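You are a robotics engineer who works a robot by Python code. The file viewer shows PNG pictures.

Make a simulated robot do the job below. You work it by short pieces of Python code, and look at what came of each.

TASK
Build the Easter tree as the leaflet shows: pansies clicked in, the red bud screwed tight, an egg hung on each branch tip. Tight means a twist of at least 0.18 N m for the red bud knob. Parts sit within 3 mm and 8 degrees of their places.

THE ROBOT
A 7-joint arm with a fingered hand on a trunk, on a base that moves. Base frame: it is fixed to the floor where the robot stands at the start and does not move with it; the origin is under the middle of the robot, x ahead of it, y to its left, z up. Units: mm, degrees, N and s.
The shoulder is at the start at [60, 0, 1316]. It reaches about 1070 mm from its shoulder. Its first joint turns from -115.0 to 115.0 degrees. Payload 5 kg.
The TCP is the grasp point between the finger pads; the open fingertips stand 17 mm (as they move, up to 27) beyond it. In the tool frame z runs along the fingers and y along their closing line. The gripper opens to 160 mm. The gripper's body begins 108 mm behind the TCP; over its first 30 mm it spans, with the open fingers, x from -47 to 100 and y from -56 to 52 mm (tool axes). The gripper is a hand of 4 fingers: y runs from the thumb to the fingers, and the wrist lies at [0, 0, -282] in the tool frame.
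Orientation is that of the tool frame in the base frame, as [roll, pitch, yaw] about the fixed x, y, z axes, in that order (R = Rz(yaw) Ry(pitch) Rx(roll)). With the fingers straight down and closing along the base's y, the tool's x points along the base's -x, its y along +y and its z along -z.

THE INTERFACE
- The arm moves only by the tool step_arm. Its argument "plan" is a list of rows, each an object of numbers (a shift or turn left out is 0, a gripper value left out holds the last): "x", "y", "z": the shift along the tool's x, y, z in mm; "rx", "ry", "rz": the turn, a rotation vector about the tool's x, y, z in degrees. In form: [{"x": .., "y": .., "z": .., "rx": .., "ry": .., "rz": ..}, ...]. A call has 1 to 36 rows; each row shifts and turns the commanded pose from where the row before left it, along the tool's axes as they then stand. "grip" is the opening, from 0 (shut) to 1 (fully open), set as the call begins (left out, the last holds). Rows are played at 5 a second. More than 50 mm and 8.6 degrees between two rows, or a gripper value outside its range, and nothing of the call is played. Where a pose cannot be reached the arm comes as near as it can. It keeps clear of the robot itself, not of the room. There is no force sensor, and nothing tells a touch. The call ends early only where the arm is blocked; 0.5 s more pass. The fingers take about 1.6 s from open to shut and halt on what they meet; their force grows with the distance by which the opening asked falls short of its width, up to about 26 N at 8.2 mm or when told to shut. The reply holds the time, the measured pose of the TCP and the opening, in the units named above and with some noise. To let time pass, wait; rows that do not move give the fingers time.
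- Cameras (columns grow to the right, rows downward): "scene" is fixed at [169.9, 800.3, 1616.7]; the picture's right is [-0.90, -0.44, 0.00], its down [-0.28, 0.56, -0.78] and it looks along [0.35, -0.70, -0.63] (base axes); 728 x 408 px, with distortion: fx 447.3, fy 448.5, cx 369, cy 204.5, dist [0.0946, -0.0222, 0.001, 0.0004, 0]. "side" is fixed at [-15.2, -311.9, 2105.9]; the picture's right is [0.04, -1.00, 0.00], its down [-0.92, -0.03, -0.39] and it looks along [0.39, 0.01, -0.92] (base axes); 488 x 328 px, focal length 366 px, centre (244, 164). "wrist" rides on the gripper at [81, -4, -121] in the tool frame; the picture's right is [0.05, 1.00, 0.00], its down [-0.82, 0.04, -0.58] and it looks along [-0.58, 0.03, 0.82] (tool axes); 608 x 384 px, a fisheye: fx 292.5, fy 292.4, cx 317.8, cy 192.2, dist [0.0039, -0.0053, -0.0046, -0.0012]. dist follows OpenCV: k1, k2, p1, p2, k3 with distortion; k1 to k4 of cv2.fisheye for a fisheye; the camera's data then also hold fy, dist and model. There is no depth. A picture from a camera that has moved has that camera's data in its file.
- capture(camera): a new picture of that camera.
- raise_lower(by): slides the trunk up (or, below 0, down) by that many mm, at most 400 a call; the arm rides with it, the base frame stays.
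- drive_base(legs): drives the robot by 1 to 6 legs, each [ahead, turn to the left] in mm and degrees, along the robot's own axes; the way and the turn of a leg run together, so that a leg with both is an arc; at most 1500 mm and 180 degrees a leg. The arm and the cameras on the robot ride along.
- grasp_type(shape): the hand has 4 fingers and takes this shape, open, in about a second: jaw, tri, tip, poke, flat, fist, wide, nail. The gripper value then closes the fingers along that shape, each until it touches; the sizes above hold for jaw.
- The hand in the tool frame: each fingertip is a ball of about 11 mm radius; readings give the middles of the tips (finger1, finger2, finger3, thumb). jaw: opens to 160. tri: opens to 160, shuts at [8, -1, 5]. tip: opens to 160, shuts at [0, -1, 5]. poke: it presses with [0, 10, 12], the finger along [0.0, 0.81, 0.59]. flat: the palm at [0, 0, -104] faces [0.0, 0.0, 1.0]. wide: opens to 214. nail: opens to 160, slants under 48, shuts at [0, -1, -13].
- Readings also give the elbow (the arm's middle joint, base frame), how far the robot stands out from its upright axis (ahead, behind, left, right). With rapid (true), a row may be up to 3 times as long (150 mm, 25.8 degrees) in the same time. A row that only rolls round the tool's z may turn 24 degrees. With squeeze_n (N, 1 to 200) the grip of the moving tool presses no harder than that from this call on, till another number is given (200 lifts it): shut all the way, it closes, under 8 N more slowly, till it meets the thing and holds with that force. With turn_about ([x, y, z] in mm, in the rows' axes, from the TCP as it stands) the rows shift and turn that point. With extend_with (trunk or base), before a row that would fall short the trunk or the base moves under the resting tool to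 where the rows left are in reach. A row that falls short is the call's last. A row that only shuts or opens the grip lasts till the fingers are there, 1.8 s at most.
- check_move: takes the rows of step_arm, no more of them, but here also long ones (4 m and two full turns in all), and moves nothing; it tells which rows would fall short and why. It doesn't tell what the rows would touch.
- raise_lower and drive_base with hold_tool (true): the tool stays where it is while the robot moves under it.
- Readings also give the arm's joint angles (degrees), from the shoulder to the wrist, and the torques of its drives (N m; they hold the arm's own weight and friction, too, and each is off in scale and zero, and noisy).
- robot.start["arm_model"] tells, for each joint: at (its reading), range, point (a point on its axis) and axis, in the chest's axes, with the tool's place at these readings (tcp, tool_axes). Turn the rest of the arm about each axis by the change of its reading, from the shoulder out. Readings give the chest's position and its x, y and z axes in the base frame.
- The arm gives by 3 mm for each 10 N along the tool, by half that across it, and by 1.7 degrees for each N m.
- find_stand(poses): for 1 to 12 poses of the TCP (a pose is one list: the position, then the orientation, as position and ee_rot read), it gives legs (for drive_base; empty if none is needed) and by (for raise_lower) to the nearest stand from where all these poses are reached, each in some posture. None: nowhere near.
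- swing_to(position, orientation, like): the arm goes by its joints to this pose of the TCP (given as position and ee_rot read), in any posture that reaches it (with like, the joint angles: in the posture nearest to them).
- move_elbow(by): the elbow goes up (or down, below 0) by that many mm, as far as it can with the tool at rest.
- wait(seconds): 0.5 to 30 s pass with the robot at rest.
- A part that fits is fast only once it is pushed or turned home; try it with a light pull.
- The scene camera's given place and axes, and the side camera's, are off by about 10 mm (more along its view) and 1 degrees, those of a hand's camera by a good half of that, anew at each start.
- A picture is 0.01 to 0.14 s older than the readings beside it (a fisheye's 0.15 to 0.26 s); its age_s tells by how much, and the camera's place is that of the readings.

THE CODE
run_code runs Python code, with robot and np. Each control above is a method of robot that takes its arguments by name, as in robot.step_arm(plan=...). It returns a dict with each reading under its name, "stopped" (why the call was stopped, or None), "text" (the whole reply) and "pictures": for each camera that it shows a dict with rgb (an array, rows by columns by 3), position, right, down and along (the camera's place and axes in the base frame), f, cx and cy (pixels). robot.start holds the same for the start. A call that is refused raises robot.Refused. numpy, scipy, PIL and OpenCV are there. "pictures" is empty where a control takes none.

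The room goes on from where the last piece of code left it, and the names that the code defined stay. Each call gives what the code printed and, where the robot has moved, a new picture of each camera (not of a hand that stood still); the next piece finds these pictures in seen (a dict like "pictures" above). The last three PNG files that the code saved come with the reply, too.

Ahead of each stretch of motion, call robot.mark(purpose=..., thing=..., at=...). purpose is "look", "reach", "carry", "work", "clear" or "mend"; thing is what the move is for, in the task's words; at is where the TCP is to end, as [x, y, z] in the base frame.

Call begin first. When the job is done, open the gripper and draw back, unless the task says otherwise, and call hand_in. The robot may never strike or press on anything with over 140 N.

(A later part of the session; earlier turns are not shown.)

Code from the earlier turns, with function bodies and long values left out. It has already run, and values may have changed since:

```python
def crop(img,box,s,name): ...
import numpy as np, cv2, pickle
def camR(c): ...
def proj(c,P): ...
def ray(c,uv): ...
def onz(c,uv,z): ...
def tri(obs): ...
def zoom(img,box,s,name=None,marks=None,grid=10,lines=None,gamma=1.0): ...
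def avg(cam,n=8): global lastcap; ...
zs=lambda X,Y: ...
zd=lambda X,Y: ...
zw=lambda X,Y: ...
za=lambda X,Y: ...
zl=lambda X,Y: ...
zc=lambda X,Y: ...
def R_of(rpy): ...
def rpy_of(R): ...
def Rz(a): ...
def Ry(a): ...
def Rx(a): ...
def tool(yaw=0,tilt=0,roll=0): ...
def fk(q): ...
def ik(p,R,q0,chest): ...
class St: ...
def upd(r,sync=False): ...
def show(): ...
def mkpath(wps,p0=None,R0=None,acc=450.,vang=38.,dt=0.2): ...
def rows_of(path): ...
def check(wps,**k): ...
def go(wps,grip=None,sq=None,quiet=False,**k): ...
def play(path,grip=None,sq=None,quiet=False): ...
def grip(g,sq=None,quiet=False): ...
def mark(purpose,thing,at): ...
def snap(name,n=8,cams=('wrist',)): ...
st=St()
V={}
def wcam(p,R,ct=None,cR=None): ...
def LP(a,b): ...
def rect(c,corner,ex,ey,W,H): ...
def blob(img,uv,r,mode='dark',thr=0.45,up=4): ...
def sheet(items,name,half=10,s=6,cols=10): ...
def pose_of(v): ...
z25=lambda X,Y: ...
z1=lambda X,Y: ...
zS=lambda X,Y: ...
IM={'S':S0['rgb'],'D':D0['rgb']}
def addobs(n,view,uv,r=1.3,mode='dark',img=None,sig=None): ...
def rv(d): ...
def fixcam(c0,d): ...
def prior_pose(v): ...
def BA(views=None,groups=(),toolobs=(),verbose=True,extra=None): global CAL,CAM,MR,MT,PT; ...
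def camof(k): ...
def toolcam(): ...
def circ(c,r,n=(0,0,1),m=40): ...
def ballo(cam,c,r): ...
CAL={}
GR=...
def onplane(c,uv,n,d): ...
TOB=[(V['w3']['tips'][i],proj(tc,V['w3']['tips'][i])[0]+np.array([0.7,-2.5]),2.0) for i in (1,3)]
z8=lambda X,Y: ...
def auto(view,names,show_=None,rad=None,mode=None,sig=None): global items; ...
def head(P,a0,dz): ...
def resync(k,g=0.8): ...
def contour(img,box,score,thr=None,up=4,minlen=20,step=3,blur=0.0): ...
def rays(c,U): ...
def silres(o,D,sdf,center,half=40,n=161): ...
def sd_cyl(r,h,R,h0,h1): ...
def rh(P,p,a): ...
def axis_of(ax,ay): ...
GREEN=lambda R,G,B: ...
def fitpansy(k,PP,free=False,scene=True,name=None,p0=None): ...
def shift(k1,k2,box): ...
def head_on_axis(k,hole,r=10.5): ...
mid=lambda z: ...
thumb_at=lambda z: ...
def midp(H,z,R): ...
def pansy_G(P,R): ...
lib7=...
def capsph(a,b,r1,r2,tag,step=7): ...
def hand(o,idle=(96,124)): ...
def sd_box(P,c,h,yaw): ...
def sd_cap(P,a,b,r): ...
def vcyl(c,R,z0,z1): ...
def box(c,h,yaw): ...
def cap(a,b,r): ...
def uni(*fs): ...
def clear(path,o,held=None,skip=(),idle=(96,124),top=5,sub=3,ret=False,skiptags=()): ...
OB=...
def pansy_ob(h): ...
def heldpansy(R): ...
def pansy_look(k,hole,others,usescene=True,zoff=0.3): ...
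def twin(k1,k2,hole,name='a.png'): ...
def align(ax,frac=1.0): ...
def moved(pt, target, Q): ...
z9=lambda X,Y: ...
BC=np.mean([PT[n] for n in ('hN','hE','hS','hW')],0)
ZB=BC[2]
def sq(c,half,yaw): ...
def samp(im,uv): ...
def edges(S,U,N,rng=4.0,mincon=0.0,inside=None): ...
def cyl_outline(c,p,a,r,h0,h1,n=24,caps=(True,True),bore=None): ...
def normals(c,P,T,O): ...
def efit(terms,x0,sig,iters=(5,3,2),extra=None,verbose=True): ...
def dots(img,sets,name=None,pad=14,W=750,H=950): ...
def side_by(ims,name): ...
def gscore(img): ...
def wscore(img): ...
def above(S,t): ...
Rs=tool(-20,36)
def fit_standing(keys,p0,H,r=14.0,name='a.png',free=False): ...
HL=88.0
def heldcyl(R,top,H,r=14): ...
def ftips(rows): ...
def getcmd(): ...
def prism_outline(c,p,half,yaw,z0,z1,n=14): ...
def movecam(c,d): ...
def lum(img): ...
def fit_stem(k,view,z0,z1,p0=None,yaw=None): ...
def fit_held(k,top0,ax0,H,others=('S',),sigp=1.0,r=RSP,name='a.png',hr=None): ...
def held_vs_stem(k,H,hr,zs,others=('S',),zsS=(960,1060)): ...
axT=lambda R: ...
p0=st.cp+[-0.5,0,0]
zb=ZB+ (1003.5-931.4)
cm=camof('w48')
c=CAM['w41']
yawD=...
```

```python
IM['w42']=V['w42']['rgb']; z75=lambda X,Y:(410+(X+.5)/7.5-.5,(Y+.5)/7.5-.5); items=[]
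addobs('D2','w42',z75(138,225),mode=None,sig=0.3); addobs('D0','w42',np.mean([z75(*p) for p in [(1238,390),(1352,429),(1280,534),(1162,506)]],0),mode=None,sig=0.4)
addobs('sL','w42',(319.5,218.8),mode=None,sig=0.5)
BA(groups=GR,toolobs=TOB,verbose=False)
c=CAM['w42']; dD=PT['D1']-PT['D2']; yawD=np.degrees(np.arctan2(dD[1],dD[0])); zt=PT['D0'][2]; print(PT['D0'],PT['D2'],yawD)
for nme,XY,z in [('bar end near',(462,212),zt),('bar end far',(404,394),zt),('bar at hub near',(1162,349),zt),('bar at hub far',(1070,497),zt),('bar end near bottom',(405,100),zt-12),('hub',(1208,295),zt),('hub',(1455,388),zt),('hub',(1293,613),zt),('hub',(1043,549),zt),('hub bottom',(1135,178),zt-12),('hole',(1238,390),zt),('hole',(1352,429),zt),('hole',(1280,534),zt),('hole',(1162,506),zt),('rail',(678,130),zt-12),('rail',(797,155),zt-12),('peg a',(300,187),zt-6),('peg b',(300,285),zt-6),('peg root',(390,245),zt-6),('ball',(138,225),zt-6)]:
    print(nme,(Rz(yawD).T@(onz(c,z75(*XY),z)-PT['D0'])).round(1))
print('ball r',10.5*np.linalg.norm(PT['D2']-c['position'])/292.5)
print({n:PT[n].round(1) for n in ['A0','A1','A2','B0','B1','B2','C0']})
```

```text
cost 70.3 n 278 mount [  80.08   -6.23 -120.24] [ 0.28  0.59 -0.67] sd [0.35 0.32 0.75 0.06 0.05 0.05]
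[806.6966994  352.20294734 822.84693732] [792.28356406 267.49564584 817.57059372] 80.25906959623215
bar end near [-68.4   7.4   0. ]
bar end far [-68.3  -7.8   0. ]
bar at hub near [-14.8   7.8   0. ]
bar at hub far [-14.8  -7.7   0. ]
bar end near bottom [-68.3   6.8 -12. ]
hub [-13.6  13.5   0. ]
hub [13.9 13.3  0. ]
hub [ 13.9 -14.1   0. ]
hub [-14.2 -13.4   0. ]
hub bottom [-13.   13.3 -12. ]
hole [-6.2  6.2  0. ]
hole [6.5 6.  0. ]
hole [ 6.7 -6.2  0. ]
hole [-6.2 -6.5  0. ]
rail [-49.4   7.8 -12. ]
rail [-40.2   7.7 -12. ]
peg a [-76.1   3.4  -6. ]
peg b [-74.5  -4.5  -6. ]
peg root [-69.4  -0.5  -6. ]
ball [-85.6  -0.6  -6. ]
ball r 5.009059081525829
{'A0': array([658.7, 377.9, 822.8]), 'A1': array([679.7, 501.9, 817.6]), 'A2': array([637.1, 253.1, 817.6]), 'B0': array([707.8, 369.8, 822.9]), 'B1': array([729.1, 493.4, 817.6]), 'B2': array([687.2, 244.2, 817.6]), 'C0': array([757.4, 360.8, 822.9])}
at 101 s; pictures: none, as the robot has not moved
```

```python
OB['trunk']=vcyl(BC,14,ZB,ZB+88)
def brob(c,yaw,L):
    c=np.array(c,float); u=Rz(yaw)[:,0]
    return uni(box(c-[0,0,6],(L-18,8,6),yaw),box(c-[0,0,6],(14,14,6),yaw),cap(c-[0,0,6]-u*L,c-[0,0,6]+u*L,3),cap(c-[0,0,6]+u*L,c-[0,0,6]+u*(L+.1),5),cap(c-[0,0,6]-u*L,c-[0,0,6]-u*(L+.1),5))
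LB={'A':126,'B':126,'C':86,'D':86}
def byaw(n): d=PT[n+'1']-PT[n+'2']; return np.degrees(np.arctan2(d[1],d[0]))
for n in 'ABCD': OB['br'+n]=brob(PT[n+'0'],byaw(n),LB[n]); print(n,byaw(n))
RC=np.mean([PT[n+'0'] for n in 'ABCD'],0); uB=Rz(80.4)[:,0]
OB['rails']=uni(*[box(np.r_[(RC+s*45*uB)[:2],805.5],(5,102,5.5),80.4) for s in (1,-1)])
def branch_G(c,yaw,R,d=28,dz=-3.0): return np.array(c)-d*Rz(yaw)[:,0]+[0,0,dz]-5*R[:,2]
Rb=tool(byaw('A'),22); G=branch_G(PT['A0'],byaw('A'),Rb)
p0=st.cp.copy()
wp1=[(p0-40*Rs[:,2]+[-15,6,0],Rs,150,25),(np.array([545,110,985.]),tool(305,25),220,40),(np.array([520,200,990.]),tool(240,16),240,40),(np.array([540,270,975.]),tool(175,14),240,40),(np.array([600,325,930.]),tool(112,18),240,40),(G+[0,0,55],Rb,200,20),(G+[0,0,24],Rb,100)]
path=mkpath(wp1,vang=42); print(len(path)); clear(path[:8],44,idle=(124,),top=5); clear(path[7:],24,idle=(124,),top=6); check(wp1,vang=42)
clear(mkpath([(G,Rb,60)],p0=G+[0,0,24],R0=Rb),24,top=6,idle=(124,))
clear([(G,Rb)],16,top=6,idle=(110,))
```

```text
A 80.28595804809457
B 80.4588590915686
C 80.21594522515603
D 80.25906959623215
35
clear [(7.7, 'trunk', 'ttip', np.float64(0.0)), (13.2, 'stem', 'ftip', np.float64(0.0)), (25.5, 'panhE', 'ttip', np.float64(0.0)), (25.9, 'panhW', 'ftip', np.float64(0.0)), (41.7, 'panhS', 'ttip', np.float64(0.05))]
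clear [(14.1, 'brA', 'ftip', np.float64(1.0)), (14.6, 'brB', 'ttip', np.float64(1.0)), (22.8, 'rails', 'ttip', np.float64(1.0)), (31.5, 'table', 'ttip', np.float64(1.0)), (49.7, 'brC', 'td', np.float64(1.0)), (87.0, 'brD', 'tm', np.float64(1.0))]
34 rows: every row is in reach
fingertips at the last pose, as now bent (base frame): [[557.0, 339.0, 833.0], [634.0, 354.0, 843.0], [567.0, 394.0, 855.0], [678.0, 346.0, 845.0]]
clear [(-2.0, 'brB', 'td', np.float64(1.0)), (2.3, 'rails', 'ttip', np.float64(1.0)), (4.0, 'brA', 'ftip', np.float64(0.89)), (7.5, 'table', 'ttip', np.float64(1.0)), (34.7, 'brC', 'tm', np.float64(1.0)), (72.6, 'brD', 'tm', np.float64(1.0))]
clear [(-0.0, 'brA', 'ftip', np.float64(0.0)), (0.3, 'brB', 'td', np.float64(0.0)), (2.3, 'rails', 'ttip', np.float64(0.0)), (4.7, 'table', 'idle30', np.float64(0.0)), (35.3, 'brC', 'tm', np.float64(0.0)), (73.2, 'brD', 'tm', np.float64(0.0))]
at 101 s; pictures: scene, wrist, side
```

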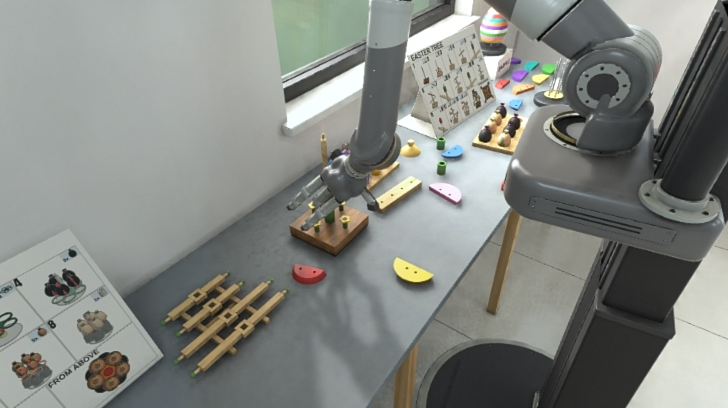

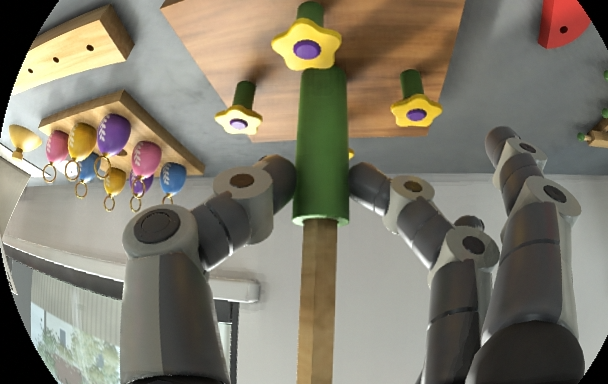

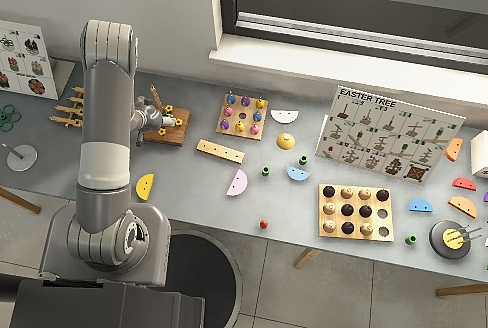

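```python
lib7=lib7.replace("capsph(tip,dip,13,17,'td')[1:]+capsph(dip,pip,15,19,'tm')","capsph(tip,dip,13,14,'td')[1:]+capsph(dip,pip,14,18,'tm')"); open('lib7.py','w').write(lib7); exec(lib7)
pc=p0-35*Rs[:,2]+[-22,8,0]
mark('clear','long green spacer',pc); grip(0.27,sq=14,quiet=True)
go([(pc,Rs,150)],quiet=True)
mark('reach','long branch',G)
go(wp1[1:],grip=0.15,vang=42)
c=snap('w49',8,cams=('wrist','scene')); cm=camof('w49')
zoom(c['rgb'],(130,0,480,300),4,'a.png',grid=20,marks=proj(cm,[PT[n+k] for n in 'ABCD' for k in '012']))
```

```text
Traceback (most recent call last):
  File "code74", line 7, in <module>
    go(wp1[1:],grip=0.15,vang=42)
    ~~^^^^^^^^^^^^^^^^^^^^^^^^^^^
Refused: row 7 steps farther than a row can; nothing moved
at 104 s; pictures: scene, wrist, side
```

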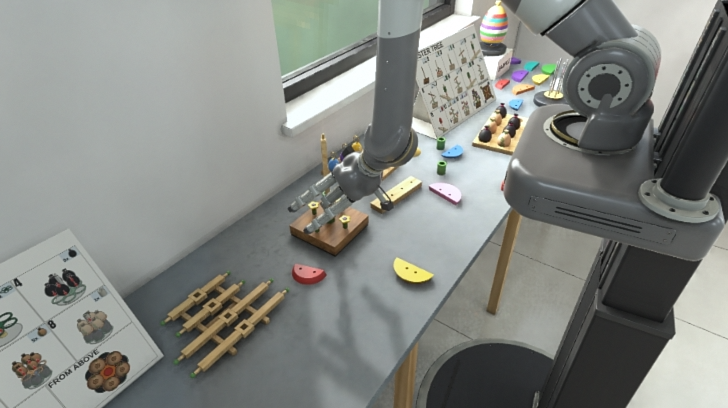

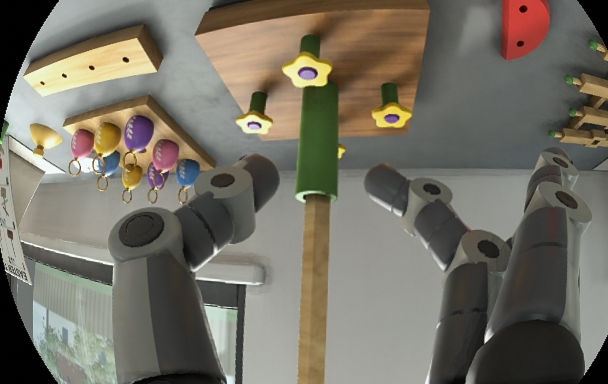

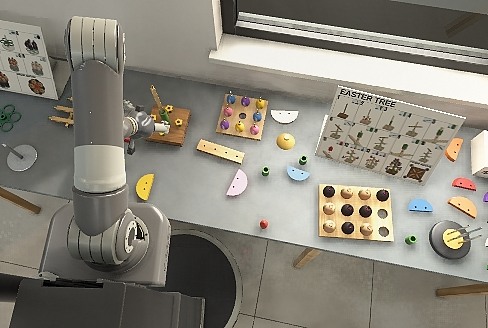

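```python
wp1=[(w[0],w[1],min(w[2],220),*w[3:]) for w in wp1]
rows=rows_of(mkpath(wp1[1:],vang=42)); print(len(rows),max(np.linalg.norm([r['rx'],r['ry'],r['rz']]) for r in rows),max(np.linalg.norm([r['x'],r['y'],r['z']]) for r in rows))
go(wp1[1:],grip=0.15,vang=42)
c=snap('w49',8,cams=('wrist','scene')); cm=camof('w49')
zoom(c['rgb'],(130,0,480,300),4,'a.png',grid=20,marks=proj(cm,[PT[n+k] for n in 'ABCD' for k in '012']))
```

```text
35 8.293975849453506 26.277786879226213
t 111.5 stopped None pos [654.5, 347.8, 848.7] cmd [653.7 348.5 848.5] dp [ 0.8 -0.7  0.2] drot [ 0.2  -0.03  0.21]
  open 23.0 tip tips [[29.5, 124.9, -14.9], [-0.6, 21.1, 6.4], [-30.1, 125.2, -15.3], [-0.2, -23.8, 3.3]]
  q [-18.4, 64.3, 9.3, 91.9, 35.9, 18.6, 168.2] tau [1.88, -45.24, 5.74, -4.71, 0.25, 0.27, 0.09] elbow [474.4, 121.4, 1447.7] chest [69.0, 0.7, 1315.7]
at 112 s; pictures: scene, wrist, side, a.png
```

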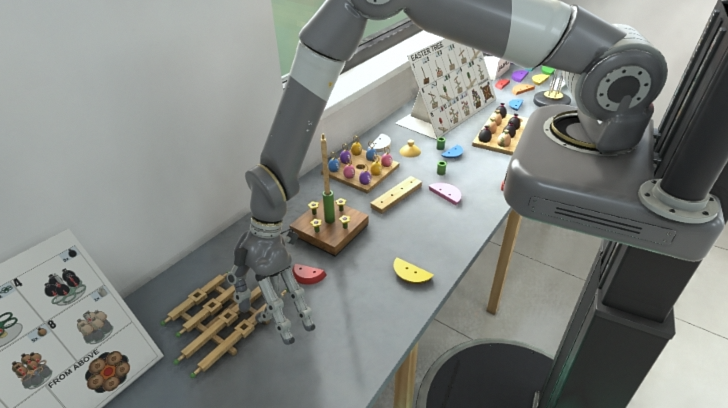

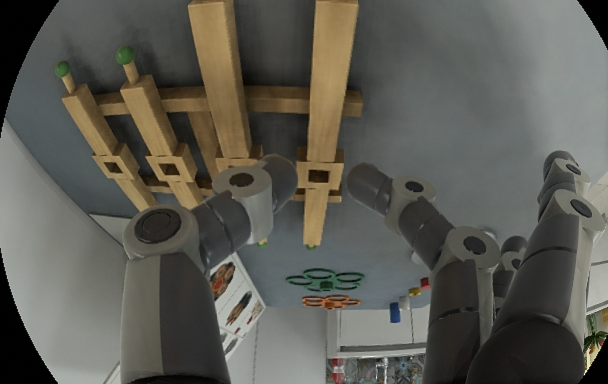

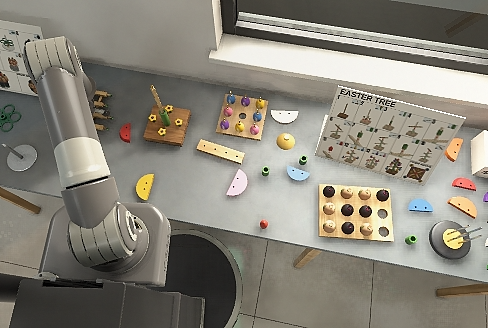

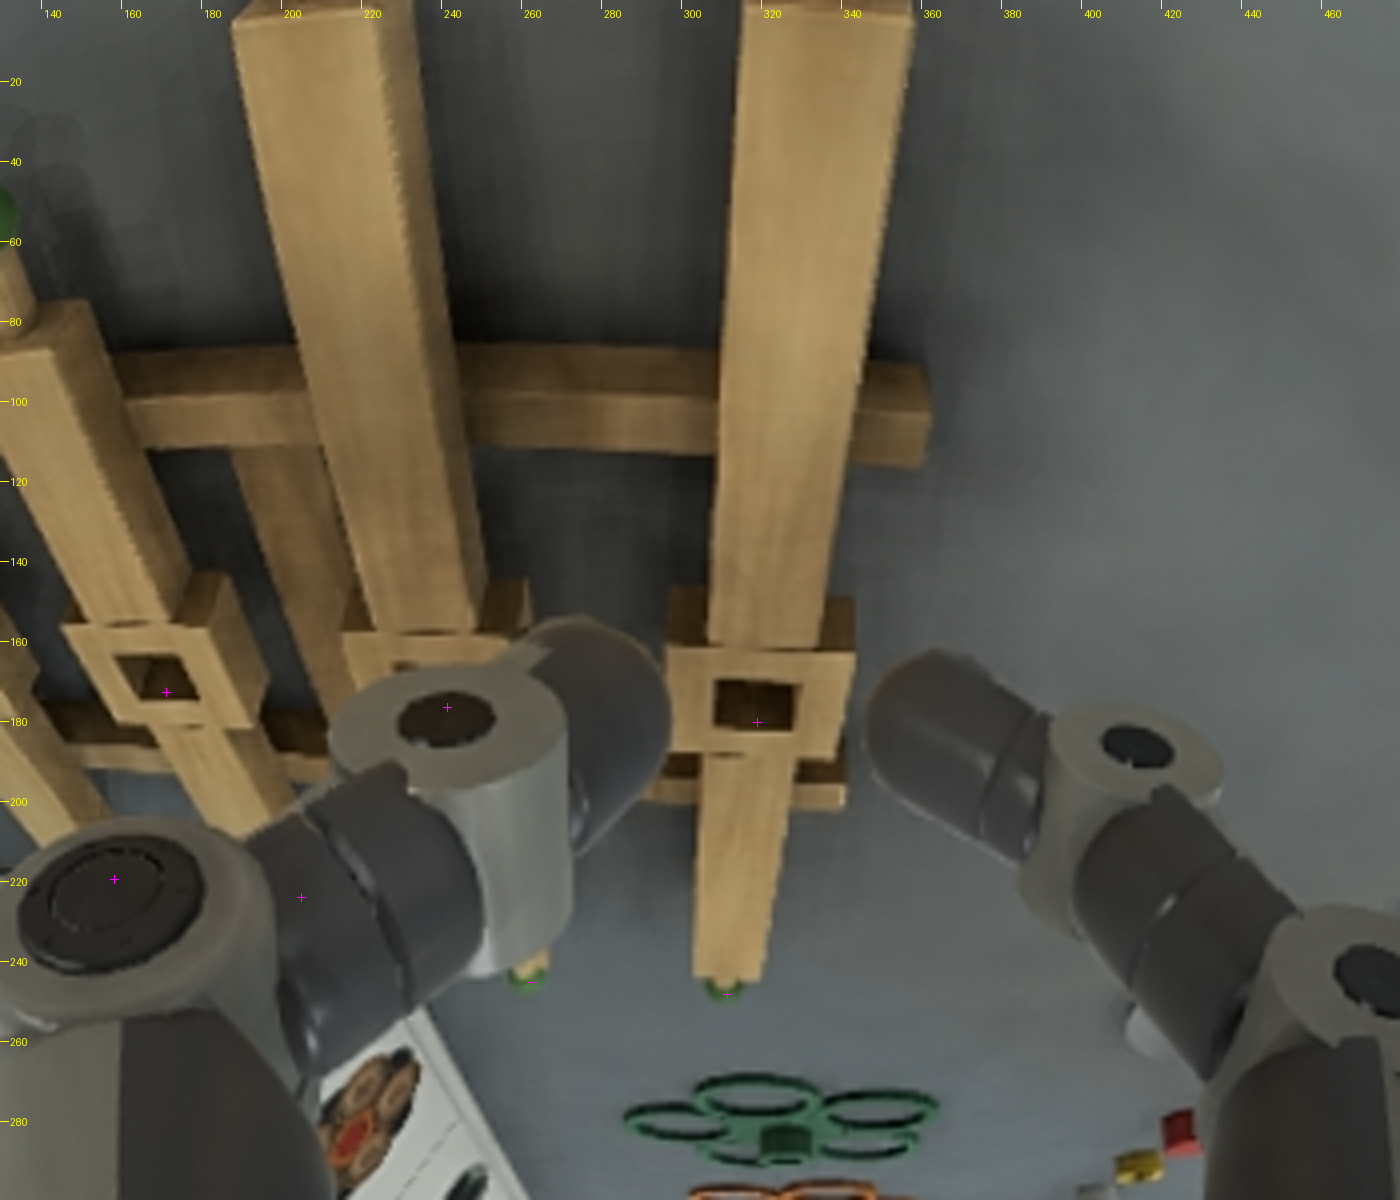

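```python
IM['w49']=V['w49']['rgb']; items=[]; z4=lambda X,Y:(130+(X+.5)/4-.5,(Y+.5)/4-.5)
addobs('A0','w49',np.mean([z4(*p) for p in [(714,679),(801,682),(793,731),(714,729)]],0),mode=None,sig=0.3)
addobs('C0','w49',np.mean([z4(*p) for p in [(114,654),(179,654),(200,701),(141,700)]],0),mode=None,sig=0.3)
addobs('C2','w49',(125,55),9,'green',sig=0.4); addobs('D2','w49',(63,68),8,'green',sig=0.4); addobs('D0','w49',(112.5,166.5),4.5,'dark',sig=0.6)
BA(groups=GR,toolobs=TOB,verbose=False); print({n:PT[n].round(1) for n in ['A0','A1','A2','B0','C0','D0','C2','hE']},(CAL['pose']['w49'][0]-st.cp).round(2))
lib10 = r'''
def seg3(a,b,o,n):
    a=np.array(a,float); b=np.array(b,float); f=((np.arange(n)+.5)/n)[:,None]; return a+f*(b-a),np.tile(b-a,(n,1))/np.linalg.norm(b-a),np.tile(np.array(o,float),(n,1))
def Rbr(x): return Rz(x[3])@Ry(-x[4])@Rx(x[5])
def br_edges(x,c,L,part):
    """x: hub top centre, yaw, pitch (far end up), roll"""
    R=Rbr(x); cl=R.T@(c['position']-x[:3]); S=[]; E=L-18
    if part=='out':
        for s in (1,-1):
            z=-12 if s*cl[1]>8 else 0
            S+=[seg3((-E+2,8*s,z),(-20,8*s,z),(0,s,0),int((E-20)/4)),seg3((20,8*s,z),(E-2,8*s,z),(0,s,0),int((E-20)/6))]
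            z=-12 if s*cl[1]>14 else 0
            S+=[seg3((-11,14*s,z),(11,14*s,z),(0,s,0),6),seg3((14,9.5*s,0),(14,13*s,0),(1,0,0),3),seg3((-14,9.5*s,-12),(-14,13*s,-12),(-1,0,0),3)]
        S+=[seg3((E,-7,0),(E,7,0),(1,0,0),4)]
    else:
        h=6.45
        for s in (1,-1): S+=[seg3((-4.5,h*s,0),(4.5,h*s,0),(0,s,0),5),seg3((h*s,-4.5,0),(h*s,4.5,0),(s,0,0),6)]
    P,T,O=[np.concatenate([s[i] for s in S]) for i in range(3)]
    return x[:3]+P@R.T,T@R.T,O@R.T
def fit_branch(k,x0,L,sig=(2,2,1,1.5,3,3),others=(),name='a.png',iters=(5,3,2),hole=True,extra=None):
    terms=[];imgs=[]
    for vw in (k,)+tuple(others):
        img=V[k+{'S':'_scene','D':'_side'}.get(vw,'')]['rgb']; S=wscore(img); c=camof(vw); w=vw==k
        terms.append((c,S,lambda x,c:br_edges(x,c,L,'out'),0.35 if w else 0.3,0.04,above(S,0.3 if w else 0.25),1 if w else 0.5)); imgs.append(img)
        if w and hole: terms.append((c,-lum(img),lambda x,c:br_edges(x,c,L,'hole'),0.25,0.08,None,1))
    x,sets=efit(terms,x0,sig,iters=iters,extra=extra)
    n=2 if hole else 1
    if name: side_by([dots(imgs[0],sets[:n],W=700)]+[dots(i,[s],W=800/len(others)) for i,s in zip(imgs[1:],sets[n:])],name)
    return x
'''
open('lib10.py','w').write(lib10); exec(lib10)
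xA=fit_branch('w49',np.r_[PT['A0'],byaw('A'),0,0],126,sig=(2,2,0.5,1.5,0.05,0.05))
```

```text
cost 78.8 n 288 mount [  79.78   -6.46 -119.61] [ 0.24  0.57 -0.69] sd [0.34 0.3  0.71 0.06 0.05 0.04]
{'A0': array([658.8, 376.5, 822.3]), 'A1': array([679.7, 500.6, 817.4]), 'A2': array([637.2, 252.3, 817.5]), 'B0': array([707.9, 368.7, 822.4]), 'C0': array([757.5, 359.6, 822.4]), 'D0': array([806.8, 351.2, 822.4]), 'C2': array([742.8, 274.8, 817.5]), 'hE': array([653.4, -36.3, 834.8])} [-0.06  0.68  1.25]
fit [658.46 374.35 824.04  80.28  -0.01   0.  ] sd [0.06 0.38 0.28 0.03 0.05 0.05] [(87, 0.65), (22, 0.29)]
at 112 s; pictures: a.png
```

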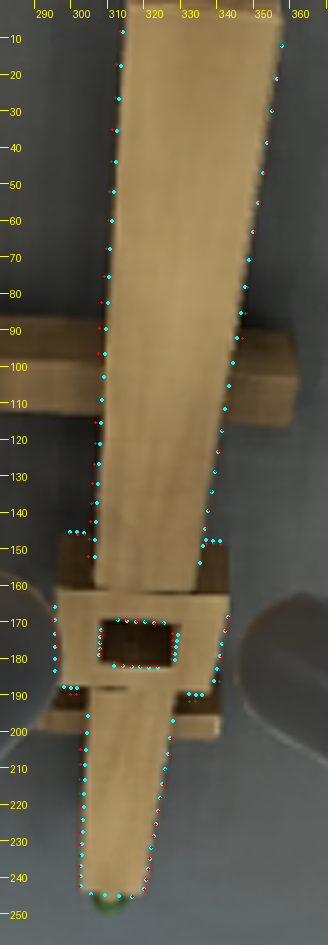

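```python
def wlin(img): f=img.astype(np.float32); return (f[...,0]-f[...,2])/100.
lib10=lib10.replace("S=wscore(img); c=camof(vw)","S=wlin(img); c=camof(vw)").replace("0.04,above(S,0.3 if w else 0.25)","0.04,above(S,0.2)").replace("-lum(img)","-img.astype(np.float32).mean(2)/100")
open('lib10.py','w').write(lib10); exec(lib10)
xA=fit_branch('w49',np.r_[PT['A0'],byaw('A'),0,0],126,sig=(2,2,0.5,1.5,0.05,0.05),name=None)
err=CAL['pose']['w49'][0]-st.cp
G=branch_G(PT['A0'],xA[3],Rb,d=28,dz=-3.0)+0.8*Rb[:,1]
go([(G-err+[0,0,8],Rb,60,3),(G-err,Rb,25)])
c=snap('w50',8); 
xA2=fit_branch('w50',xA,126,sig=(2,2,0.5,1.5,0.05,0.05),name='b.png'); p,R=prior_pose(V['w50'])
print('balls in branch frame',[(Rbr(xA2).T@(p+R@t-xA2[:3])).round(1) for t in V['w50']['tips'][[1,3]]])
zoom(c['rgb'],(180,90,460,300),5,'a.png',grid=20)
```

```text
fit [659.03 377.27 821.68  80.23   0.03   0.  ] sd [0.05 0.29 0.21 0.02 0.05 0.05] [(99, 0.09), (22, 0.1)]
t 112.8 stopped None pos [653.5, 346.9, 822.7] cmd [653.  346.5 822.7] dp [0.5 0.4 0. ] drot [ 0.18 -0.12  0.28]
  open 23.0 tip tips [[29.5, 124.9, -14.9], [-0.6, 21.1, 6.4], [-30.1, 125.2, -15.3], [-0.2, -23.8, 3.3]]
  q [-20.8, 67.2, 6.0, 90.1, 46.6, 19.4, 158.3] tau [1.68, -46.6, 4.7, -5.13, 0.16, 0.49, 0.19] elbow [473.0, 137.3, 1427.5] chest [68.9, 0.9, 1315.5]
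fit [659.   378.51 823.13  80.2    0.06   0.  ] sd [0.05 0.32 0.17 0.02 0.05 0.05] [(95, 0.13), (22, 0.1)]
balls in branch frame [array([-29.9,  21.7,  -5.7]), array([-31.2, -23.2,  -2.9])]
at 113 s; pictures: scene, wrist, side, b.png, a.png
```

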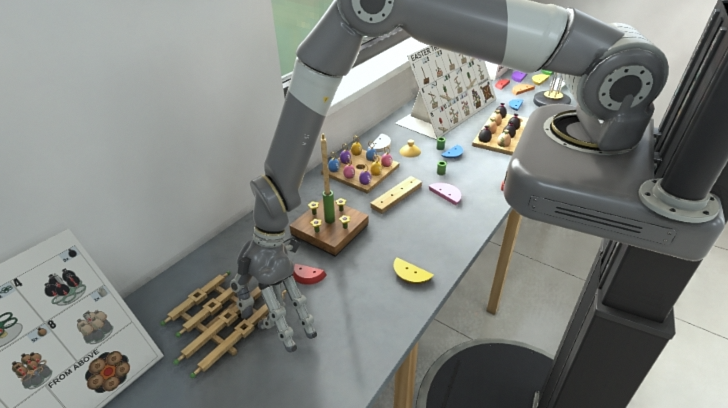

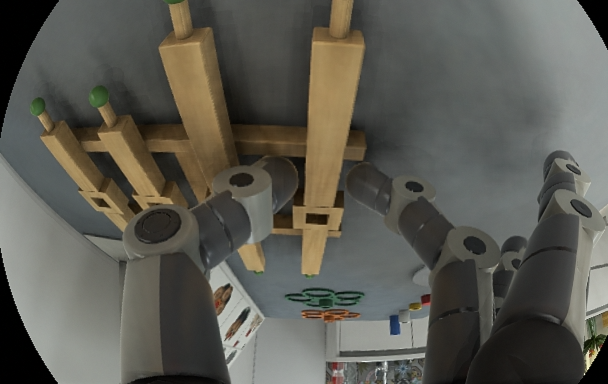

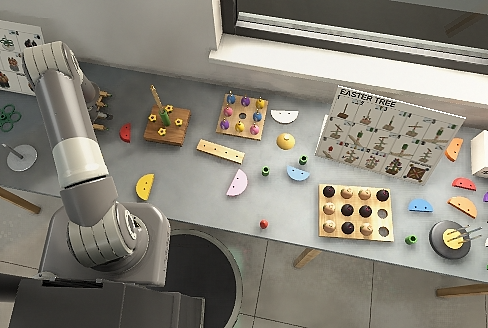

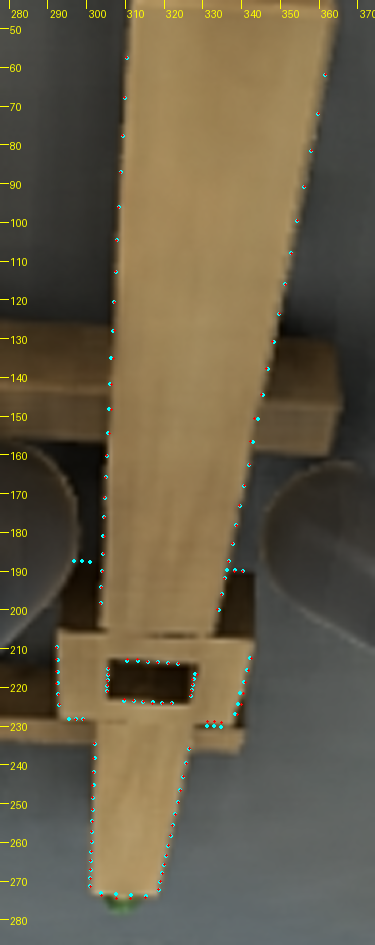

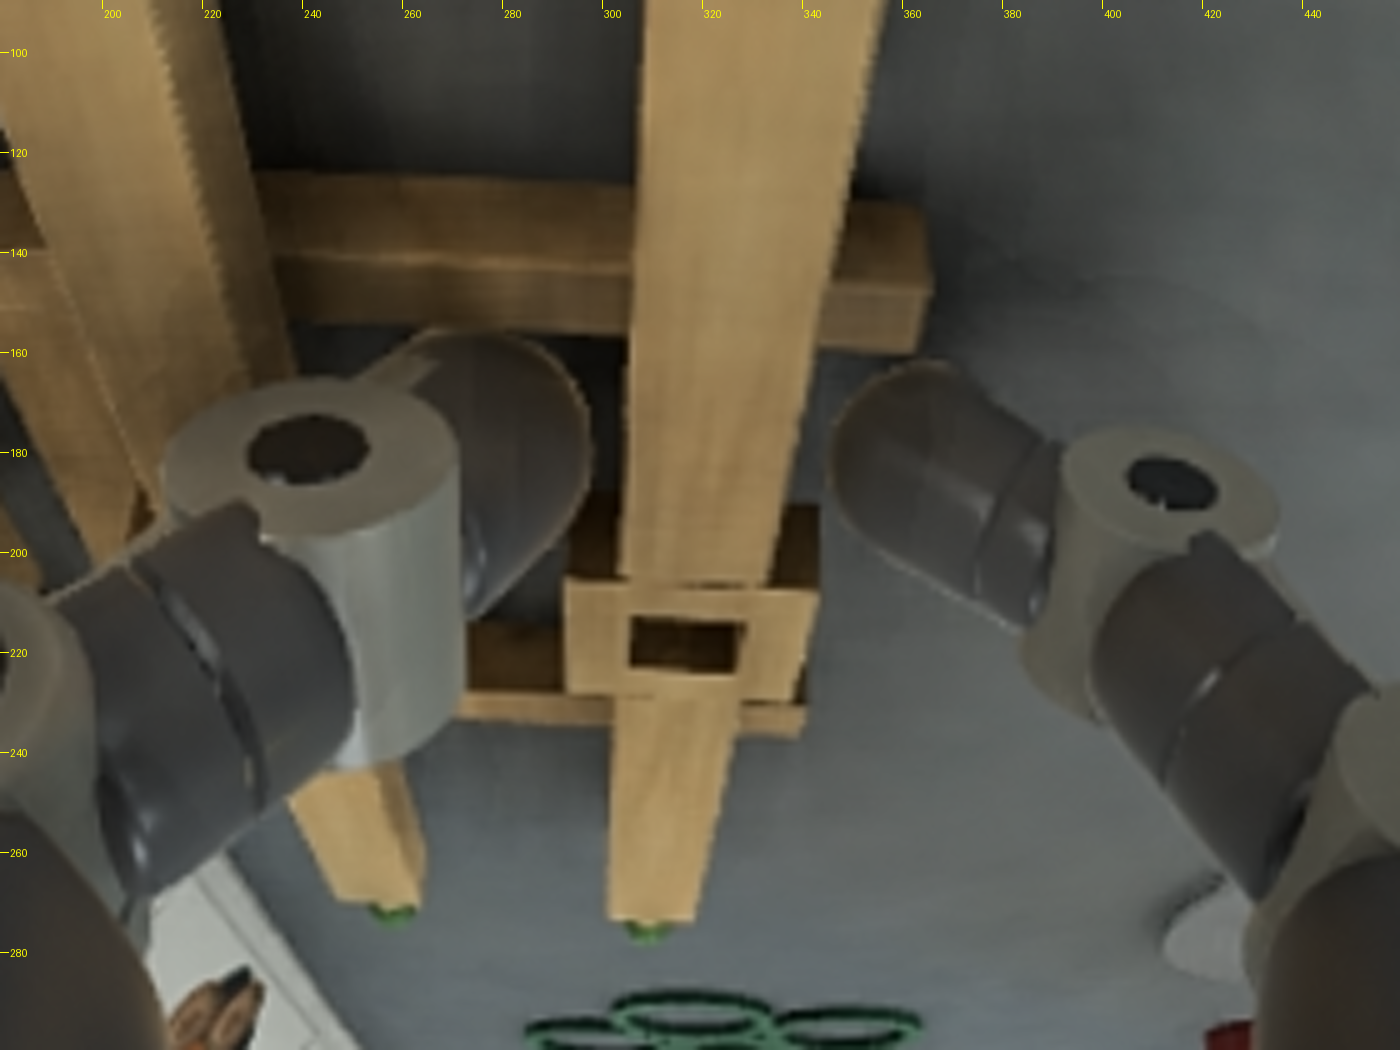

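```python
import glob
fs=sorted(glob.glob('lib*.py'))
import inspect,re
src={f:open(f).read() for f in fs}
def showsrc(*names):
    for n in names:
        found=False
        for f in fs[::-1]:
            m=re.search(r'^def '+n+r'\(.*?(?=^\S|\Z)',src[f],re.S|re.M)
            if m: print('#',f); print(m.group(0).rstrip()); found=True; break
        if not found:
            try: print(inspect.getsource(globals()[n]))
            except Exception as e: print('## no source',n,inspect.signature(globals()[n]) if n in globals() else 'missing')
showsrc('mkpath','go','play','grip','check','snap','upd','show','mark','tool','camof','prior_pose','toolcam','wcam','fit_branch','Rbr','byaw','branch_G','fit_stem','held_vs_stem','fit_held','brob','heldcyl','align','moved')
```

```text
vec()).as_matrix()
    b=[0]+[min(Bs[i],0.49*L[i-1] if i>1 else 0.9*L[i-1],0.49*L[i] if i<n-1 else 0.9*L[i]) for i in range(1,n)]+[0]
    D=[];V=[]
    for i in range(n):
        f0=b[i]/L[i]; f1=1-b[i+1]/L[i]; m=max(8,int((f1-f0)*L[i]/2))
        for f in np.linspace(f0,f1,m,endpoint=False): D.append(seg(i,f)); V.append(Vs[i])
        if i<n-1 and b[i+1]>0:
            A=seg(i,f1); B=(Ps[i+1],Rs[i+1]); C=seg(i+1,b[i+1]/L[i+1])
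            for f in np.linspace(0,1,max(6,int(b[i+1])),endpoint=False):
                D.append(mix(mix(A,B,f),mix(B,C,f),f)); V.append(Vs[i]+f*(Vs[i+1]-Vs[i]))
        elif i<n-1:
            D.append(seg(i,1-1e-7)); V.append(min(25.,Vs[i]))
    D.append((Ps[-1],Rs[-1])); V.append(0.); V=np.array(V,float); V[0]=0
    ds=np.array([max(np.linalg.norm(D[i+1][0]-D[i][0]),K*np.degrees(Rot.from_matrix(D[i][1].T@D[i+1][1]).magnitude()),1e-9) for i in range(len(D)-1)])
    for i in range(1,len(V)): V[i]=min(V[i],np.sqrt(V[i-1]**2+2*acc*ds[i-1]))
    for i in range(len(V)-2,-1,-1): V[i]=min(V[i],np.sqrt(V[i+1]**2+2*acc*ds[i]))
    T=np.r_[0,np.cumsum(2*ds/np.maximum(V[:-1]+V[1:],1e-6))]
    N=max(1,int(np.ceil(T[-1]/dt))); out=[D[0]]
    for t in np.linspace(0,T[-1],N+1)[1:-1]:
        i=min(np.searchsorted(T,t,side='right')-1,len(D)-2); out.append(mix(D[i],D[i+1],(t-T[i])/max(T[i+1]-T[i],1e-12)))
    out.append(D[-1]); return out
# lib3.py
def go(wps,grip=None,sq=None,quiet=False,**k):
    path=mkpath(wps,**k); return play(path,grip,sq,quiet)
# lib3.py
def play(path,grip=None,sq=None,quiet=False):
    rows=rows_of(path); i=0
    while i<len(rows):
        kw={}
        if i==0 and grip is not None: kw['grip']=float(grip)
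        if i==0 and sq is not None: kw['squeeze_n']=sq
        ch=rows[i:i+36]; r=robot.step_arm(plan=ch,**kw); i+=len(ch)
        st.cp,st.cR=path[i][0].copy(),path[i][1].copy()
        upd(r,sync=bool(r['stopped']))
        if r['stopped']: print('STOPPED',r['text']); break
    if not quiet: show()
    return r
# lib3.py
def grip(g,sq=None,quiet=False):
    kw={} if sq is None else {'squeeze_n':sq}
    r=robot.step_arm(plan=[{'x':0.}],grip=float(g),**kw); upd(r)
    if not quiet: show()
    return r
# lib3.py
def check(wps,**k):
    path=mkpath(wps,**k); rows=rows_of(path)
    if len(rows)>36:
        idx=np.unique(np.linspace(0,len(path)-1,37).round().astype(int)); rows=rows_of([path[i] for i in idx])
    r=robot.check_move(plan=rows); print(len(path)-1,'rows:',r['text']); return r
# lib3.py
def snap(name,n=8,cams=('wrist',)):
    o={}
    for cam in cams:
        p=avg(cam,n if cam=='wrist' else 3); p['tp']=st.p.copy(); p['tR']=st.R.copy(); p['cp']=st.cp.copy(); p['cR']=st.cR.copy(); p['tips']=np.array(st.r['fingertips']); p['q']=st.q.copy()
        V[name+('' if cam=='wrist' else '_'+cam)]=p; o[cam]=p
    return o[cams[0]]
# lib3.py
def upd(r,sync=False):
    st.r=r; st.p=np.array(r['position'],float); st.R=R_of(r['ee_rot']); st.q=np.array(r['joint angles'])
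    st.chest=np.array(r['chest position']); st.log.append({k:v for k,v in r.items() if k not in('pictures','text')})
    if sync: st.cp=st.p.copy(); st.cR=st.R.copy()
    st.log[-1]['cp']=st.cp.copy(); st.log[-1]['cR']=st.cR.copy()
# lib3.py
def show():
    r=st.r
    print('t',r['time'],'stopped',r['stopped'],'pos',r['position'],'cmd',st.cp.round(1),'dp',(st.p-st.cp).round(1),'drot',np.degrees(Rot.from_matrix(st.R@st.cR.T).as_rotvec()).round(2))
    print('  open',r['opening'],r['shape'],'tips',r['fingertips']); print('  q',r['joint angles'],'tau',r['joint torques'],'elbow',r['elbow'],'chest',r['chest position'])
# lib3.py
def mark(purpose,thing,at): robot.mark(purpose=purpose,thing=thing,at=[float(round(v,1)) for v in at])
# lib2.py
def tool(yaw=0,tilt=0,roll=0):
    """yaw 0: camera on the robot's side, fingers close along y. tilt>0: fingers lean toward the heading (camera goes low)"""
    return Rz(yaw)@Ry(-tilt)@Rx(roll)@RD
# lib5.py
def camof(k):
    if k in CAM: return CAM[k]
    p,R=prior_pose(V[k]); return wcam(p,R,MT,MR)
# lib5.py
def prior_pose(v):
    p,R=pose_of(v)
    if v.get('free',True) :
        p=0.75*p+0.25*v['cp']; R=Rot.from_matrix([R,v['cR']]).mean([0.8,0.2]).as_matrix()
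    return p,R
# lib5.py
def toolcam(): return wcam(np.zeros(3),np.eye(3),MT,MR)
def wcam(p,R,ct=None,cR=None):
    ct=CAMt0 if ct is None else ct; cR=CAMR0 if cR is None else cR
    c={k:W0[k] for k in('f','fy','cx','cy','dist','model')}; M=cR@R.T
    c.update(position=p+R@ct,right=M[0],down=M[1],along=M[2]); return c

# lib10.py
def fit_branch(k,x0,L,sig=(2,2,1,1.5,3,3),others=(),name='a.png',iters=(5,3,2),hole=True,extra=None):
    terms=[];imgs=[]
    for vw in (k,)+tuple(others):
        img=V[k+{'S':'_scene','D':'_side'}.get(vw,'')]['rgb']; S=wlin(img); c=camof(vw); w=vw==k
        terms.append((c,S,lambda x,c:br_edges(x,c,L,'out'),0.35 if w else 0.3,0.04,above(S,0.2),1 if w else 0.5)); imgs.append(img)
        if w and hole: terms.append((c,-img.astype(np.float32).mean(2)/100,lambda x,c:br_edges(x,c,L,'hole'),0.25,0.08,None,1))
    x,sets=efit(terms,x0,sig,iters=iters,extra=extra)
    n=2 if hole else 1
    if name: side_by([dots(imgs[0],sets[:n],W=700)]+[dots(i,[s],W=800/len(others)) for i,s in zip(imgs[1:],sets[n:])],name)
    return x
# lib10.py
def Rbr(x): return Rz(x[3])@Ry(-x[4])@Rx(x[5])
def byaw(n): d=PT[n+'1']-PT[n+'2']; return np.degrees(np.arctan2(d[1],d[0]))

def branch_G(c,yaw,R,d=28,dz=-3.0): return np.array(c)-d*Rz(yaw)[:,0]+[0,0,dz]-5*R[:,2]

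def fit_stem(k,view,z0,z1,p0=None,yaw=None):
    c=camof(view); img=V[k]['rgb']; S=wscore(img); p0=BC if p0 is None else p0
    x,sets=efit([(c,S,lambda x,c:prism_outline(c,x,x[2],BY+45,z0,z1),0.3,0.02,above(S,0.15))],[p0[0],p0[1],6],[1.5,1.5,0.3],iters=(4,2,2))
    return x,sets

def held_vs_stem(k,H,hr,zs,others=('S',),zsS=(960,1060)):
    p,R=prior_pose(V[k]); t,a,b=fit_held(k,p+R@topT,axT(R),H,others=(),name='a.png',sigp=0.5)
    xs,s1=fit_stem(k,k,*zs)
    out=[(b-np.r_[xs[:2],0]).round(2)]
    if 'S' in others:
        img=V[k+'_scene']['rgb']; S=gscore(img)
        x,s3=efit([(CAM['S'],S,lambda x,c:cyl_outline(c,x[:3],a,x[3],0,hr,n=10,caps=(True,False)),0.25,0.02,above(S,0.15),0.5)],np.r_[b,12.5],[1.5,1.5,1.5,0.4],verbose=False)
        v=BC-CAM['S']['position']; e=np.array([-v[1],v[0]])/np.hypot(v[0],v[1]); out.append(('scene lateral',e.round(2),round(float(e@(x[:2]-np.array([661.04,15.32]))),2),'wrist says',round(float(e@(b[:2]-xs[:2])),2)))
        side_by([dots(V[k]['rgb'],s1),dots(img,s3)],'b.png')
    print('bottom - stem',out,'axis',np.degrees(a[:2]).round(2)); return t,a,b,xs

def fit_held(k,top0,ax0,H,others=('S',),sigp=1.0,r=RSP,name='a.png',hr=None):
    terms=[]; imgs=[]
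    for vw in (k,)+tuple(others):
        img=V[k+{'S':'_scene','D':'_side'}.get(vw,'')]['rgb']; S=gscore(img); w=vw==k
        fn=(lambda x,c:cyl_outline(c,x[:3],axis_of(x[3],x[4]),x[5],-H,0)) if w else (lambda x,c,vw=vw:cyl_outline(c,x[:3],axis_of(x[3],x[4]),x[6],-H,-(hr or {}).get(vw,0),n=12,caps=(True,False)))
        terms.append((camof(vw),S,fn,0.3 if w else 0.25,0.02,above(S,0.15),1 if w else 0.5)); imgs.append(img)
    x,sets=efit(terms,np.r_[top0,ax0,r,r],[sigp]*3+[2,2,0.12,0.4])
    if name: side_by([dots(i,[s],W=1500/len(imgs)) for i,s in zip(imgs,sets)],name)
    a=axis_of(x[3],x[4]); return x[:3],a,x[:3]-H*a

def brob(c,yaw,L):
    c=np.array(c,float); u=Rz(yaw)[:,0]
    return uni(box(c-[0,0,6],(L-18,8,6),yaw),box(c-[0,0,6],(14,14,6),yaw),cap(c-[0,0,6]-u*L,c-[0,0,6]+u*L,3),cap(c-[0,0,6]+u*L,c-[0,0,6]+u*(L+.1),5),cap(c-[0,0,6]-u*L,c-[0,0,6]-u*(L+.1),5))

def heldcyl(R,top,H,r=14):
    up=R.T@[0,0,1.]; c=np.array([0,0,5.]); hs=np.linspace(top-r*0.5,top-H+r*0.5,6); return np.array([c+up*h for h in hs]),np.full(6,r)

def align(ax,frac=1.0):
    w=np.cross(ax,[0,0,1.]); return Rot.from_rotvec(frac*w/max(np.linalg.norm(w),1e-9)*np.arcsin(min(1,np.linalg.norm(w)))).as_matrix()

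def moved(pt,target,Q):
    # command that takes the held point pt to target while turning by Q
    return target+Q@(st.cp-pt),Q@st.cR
at 113 s; pictures: none, as the robot has not moved
```

```python
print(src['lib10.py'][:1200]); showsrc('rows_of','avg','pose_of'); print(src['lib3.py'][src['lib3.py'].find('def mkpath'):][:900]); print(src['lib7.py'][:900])
print(list(OB.keys())); print(xA2, st.cp, LB)
zoom(V['w50']['rgb'],(0,0,608,384),2,'a.png',grid=50)
```

```text
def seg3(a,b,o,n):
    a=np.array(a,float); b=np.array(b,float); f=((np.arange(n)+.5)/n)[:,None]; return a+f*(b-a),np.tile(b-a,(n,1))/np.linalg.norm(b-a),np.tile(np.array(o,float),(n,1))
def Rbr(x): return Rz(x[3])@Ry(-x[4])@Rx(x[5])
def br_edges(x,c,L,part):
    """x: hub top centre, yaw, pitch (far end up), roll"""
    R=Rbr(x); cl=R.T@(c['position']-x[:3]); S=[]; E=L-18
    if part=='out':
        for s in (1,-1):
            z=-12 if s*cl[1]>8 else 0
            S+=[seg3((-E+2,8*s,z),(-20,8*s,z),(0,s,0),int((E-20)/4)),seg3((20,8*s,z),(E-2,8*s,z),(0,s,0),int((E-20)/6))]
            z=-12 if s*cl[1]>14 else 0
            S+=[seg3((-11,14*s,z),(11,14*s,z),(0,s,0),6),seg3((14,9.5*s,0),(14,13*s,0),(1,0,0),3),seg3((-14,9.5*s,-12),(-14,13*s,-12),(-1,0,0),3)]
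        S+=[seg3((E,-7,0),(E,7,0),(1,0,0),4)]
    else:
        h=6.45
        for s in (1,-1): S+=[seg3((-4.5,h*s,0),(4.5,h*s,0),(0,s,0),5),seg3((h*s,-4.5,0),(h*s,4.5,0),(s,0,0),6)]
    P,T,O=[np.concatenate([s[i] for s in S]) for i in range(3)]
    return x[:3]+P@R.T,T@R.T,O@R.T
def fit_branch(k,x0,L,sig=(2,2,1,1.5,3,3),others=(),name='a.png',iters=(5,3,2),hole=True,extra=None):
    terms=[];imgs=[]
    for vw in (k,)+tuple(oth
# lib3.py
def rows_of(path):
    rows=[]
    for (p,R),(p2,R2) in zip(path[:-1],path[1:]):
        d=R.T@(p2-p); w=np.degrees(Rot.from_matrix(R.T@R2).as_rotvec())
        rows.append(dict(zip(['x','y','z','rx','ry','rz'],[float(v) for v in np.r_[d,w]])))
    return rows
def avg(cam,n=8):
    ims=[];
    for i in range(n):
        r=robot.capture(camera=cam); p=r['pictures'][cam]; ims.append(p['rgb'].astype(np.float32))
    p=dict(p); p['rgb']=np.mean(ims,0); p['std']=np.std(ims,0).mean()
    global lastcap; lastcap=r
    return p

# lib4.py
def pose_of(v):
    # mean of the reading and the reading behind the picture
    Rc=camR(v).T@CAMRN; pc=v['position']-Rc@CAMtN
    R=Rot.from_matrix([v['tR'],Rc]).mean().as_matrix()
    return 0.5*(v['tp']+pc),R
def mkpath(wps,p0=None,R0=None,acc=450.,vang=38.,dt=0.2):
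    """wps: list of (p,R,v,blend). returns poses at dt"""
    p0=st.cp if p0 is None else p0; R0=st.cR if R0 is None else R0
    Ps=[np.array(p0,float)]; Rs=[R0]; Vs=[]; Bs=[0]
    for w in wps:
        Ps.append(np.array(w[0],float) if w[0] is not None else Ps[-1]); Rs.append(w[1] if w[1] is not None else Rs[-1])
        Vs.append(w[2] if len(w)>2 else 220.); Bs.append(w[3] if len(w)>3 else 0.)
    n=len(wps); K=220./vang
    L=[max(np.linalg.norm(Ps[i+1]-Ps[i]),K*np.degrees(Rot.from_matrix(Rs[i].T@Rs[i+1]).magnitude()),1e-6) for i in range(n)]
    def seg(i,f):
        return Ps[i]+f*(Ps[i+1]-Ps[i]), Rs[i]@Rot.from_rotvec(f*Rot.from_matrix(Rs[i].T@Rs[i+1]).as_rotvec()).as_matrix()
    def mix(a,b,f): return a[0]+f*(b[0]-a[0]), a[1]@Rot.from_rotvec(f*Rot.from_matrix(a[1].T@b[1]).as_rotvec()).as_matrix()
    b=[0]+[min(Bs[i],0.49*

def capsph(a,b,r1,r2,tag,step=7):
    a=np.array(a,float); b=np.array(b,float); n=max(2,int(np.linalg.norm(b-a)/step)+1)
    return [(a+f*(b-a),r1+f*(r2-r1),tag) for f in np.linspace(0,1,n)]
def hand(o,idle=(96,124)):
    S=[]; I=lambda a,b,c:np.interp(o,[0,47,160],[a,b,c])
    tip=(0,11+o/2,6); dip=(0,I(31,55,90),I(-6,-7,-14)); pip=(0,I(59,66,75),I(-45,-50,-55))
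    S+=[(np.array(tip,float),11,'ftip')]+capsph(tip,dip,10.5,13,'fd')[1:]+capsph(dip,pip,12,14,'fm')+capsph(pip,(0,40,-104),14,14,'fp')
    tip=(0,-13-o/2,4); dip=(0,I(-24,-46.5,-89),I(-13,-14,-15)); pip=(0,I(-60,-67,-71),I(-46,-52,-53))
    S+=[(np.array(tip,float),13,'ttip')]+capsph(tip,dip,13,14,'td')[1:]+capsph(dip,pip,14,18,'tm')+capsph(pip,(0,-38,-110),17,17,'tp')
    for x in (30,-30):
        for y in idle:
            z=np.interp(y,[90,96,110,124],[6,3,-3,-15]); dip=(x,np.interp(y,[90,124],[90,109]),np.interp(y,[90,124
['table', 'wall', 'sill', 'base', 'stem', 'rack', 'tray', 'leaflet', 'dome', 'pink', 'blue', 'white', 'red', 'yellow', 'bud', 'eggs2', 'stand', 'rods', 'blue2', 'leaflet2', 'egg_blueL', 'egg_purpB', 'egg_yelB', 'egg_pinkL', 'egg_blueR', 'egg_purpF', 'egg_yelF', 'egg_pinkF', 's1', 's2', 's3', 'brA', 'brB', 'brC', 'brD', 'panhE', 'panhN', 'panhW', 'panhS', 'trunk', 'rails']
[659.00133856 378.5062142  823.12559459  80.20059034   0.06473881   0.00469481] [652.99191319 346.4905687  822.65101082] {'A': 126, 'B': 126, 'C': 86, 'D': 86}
at 113 s; pictures: a.png
```

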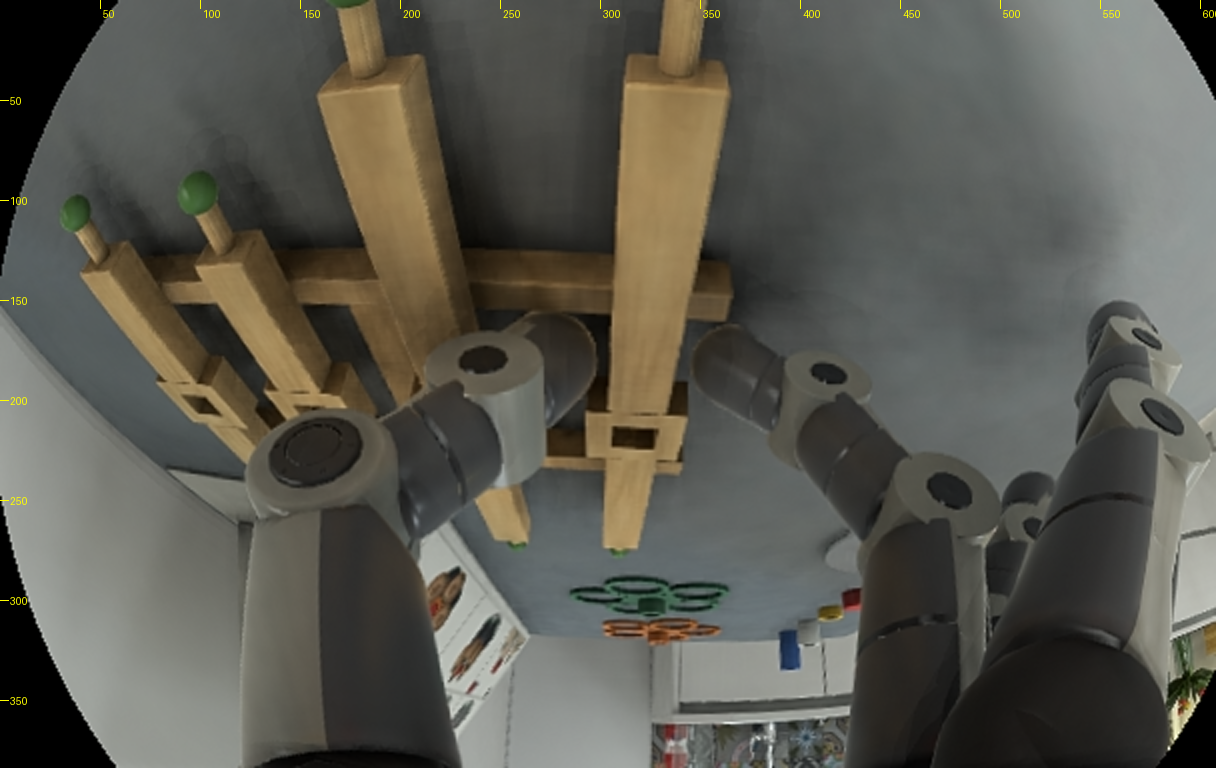

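```python
mark('reach','long branch 1',st.cp)
grip(0.0,sq=16)
Rb=st.cR.copy()
R1=tool(126.8,22)
mark('carry','long branch 1',[661.1+18.5,15.4-24.5,ZB+100])
go([(st.cp+[0,0,45],Rb,90)])
snap('w51',8,cams=('wrist','scene','side'))
zoom(V['w51']['rgb'],(150,0,500,384),2.5,'a.png',grid=50)
```

```text
t 114.1 stopped None pos [653.6, 347.1, 822.9] cmd [653.  346.5 822.7] dp [0.6 0.6 0.2] drot [ 0.18 -0.12  0.18]
  open 11.4 tip tips [[30.1, 112.6, -5.1], [0.1, 15.9, 5.9], [-30.5, 113.5, -5.4], [0.1, -16.9, 4.1]]
  q [-20.8, 67.2, 6.0, 90.1, 46.6, 19.4, 158.4] tau [1.74, -44.91, 4.48, -5.26, 0.2, 0.47, 0.19] elbow [473.0, 137.3, 1427.5] chest [69.1, 0.8, 1315.5]
t 115.4 stopped None pos [653.2, 347.3, 867.3] cmd [653.  346.5 867.7] dp [ 0.2  0.8 -0.4] drot [ 0.18 -0.12  0.18]
  open 11.4 tip tips [[31.0, 93.9, 4.9], [0.1, 15.9, 5.9], [-29.3, 93.6, 3.5], [0.1, -16.9, 4.1]]
  q [-25.6, 61.3, -0.3, 93.7, 51.7, 25.0, 154.7] tau [1.38, -44.63, 2.57, -6.17, 0.13, 0.62, 0.19] elbow [453.4, 154.4, 1466.5] chest [68.7, 0.1, 1316.6]
at 115 s; pictures: scene, wrist, side, a.png
```

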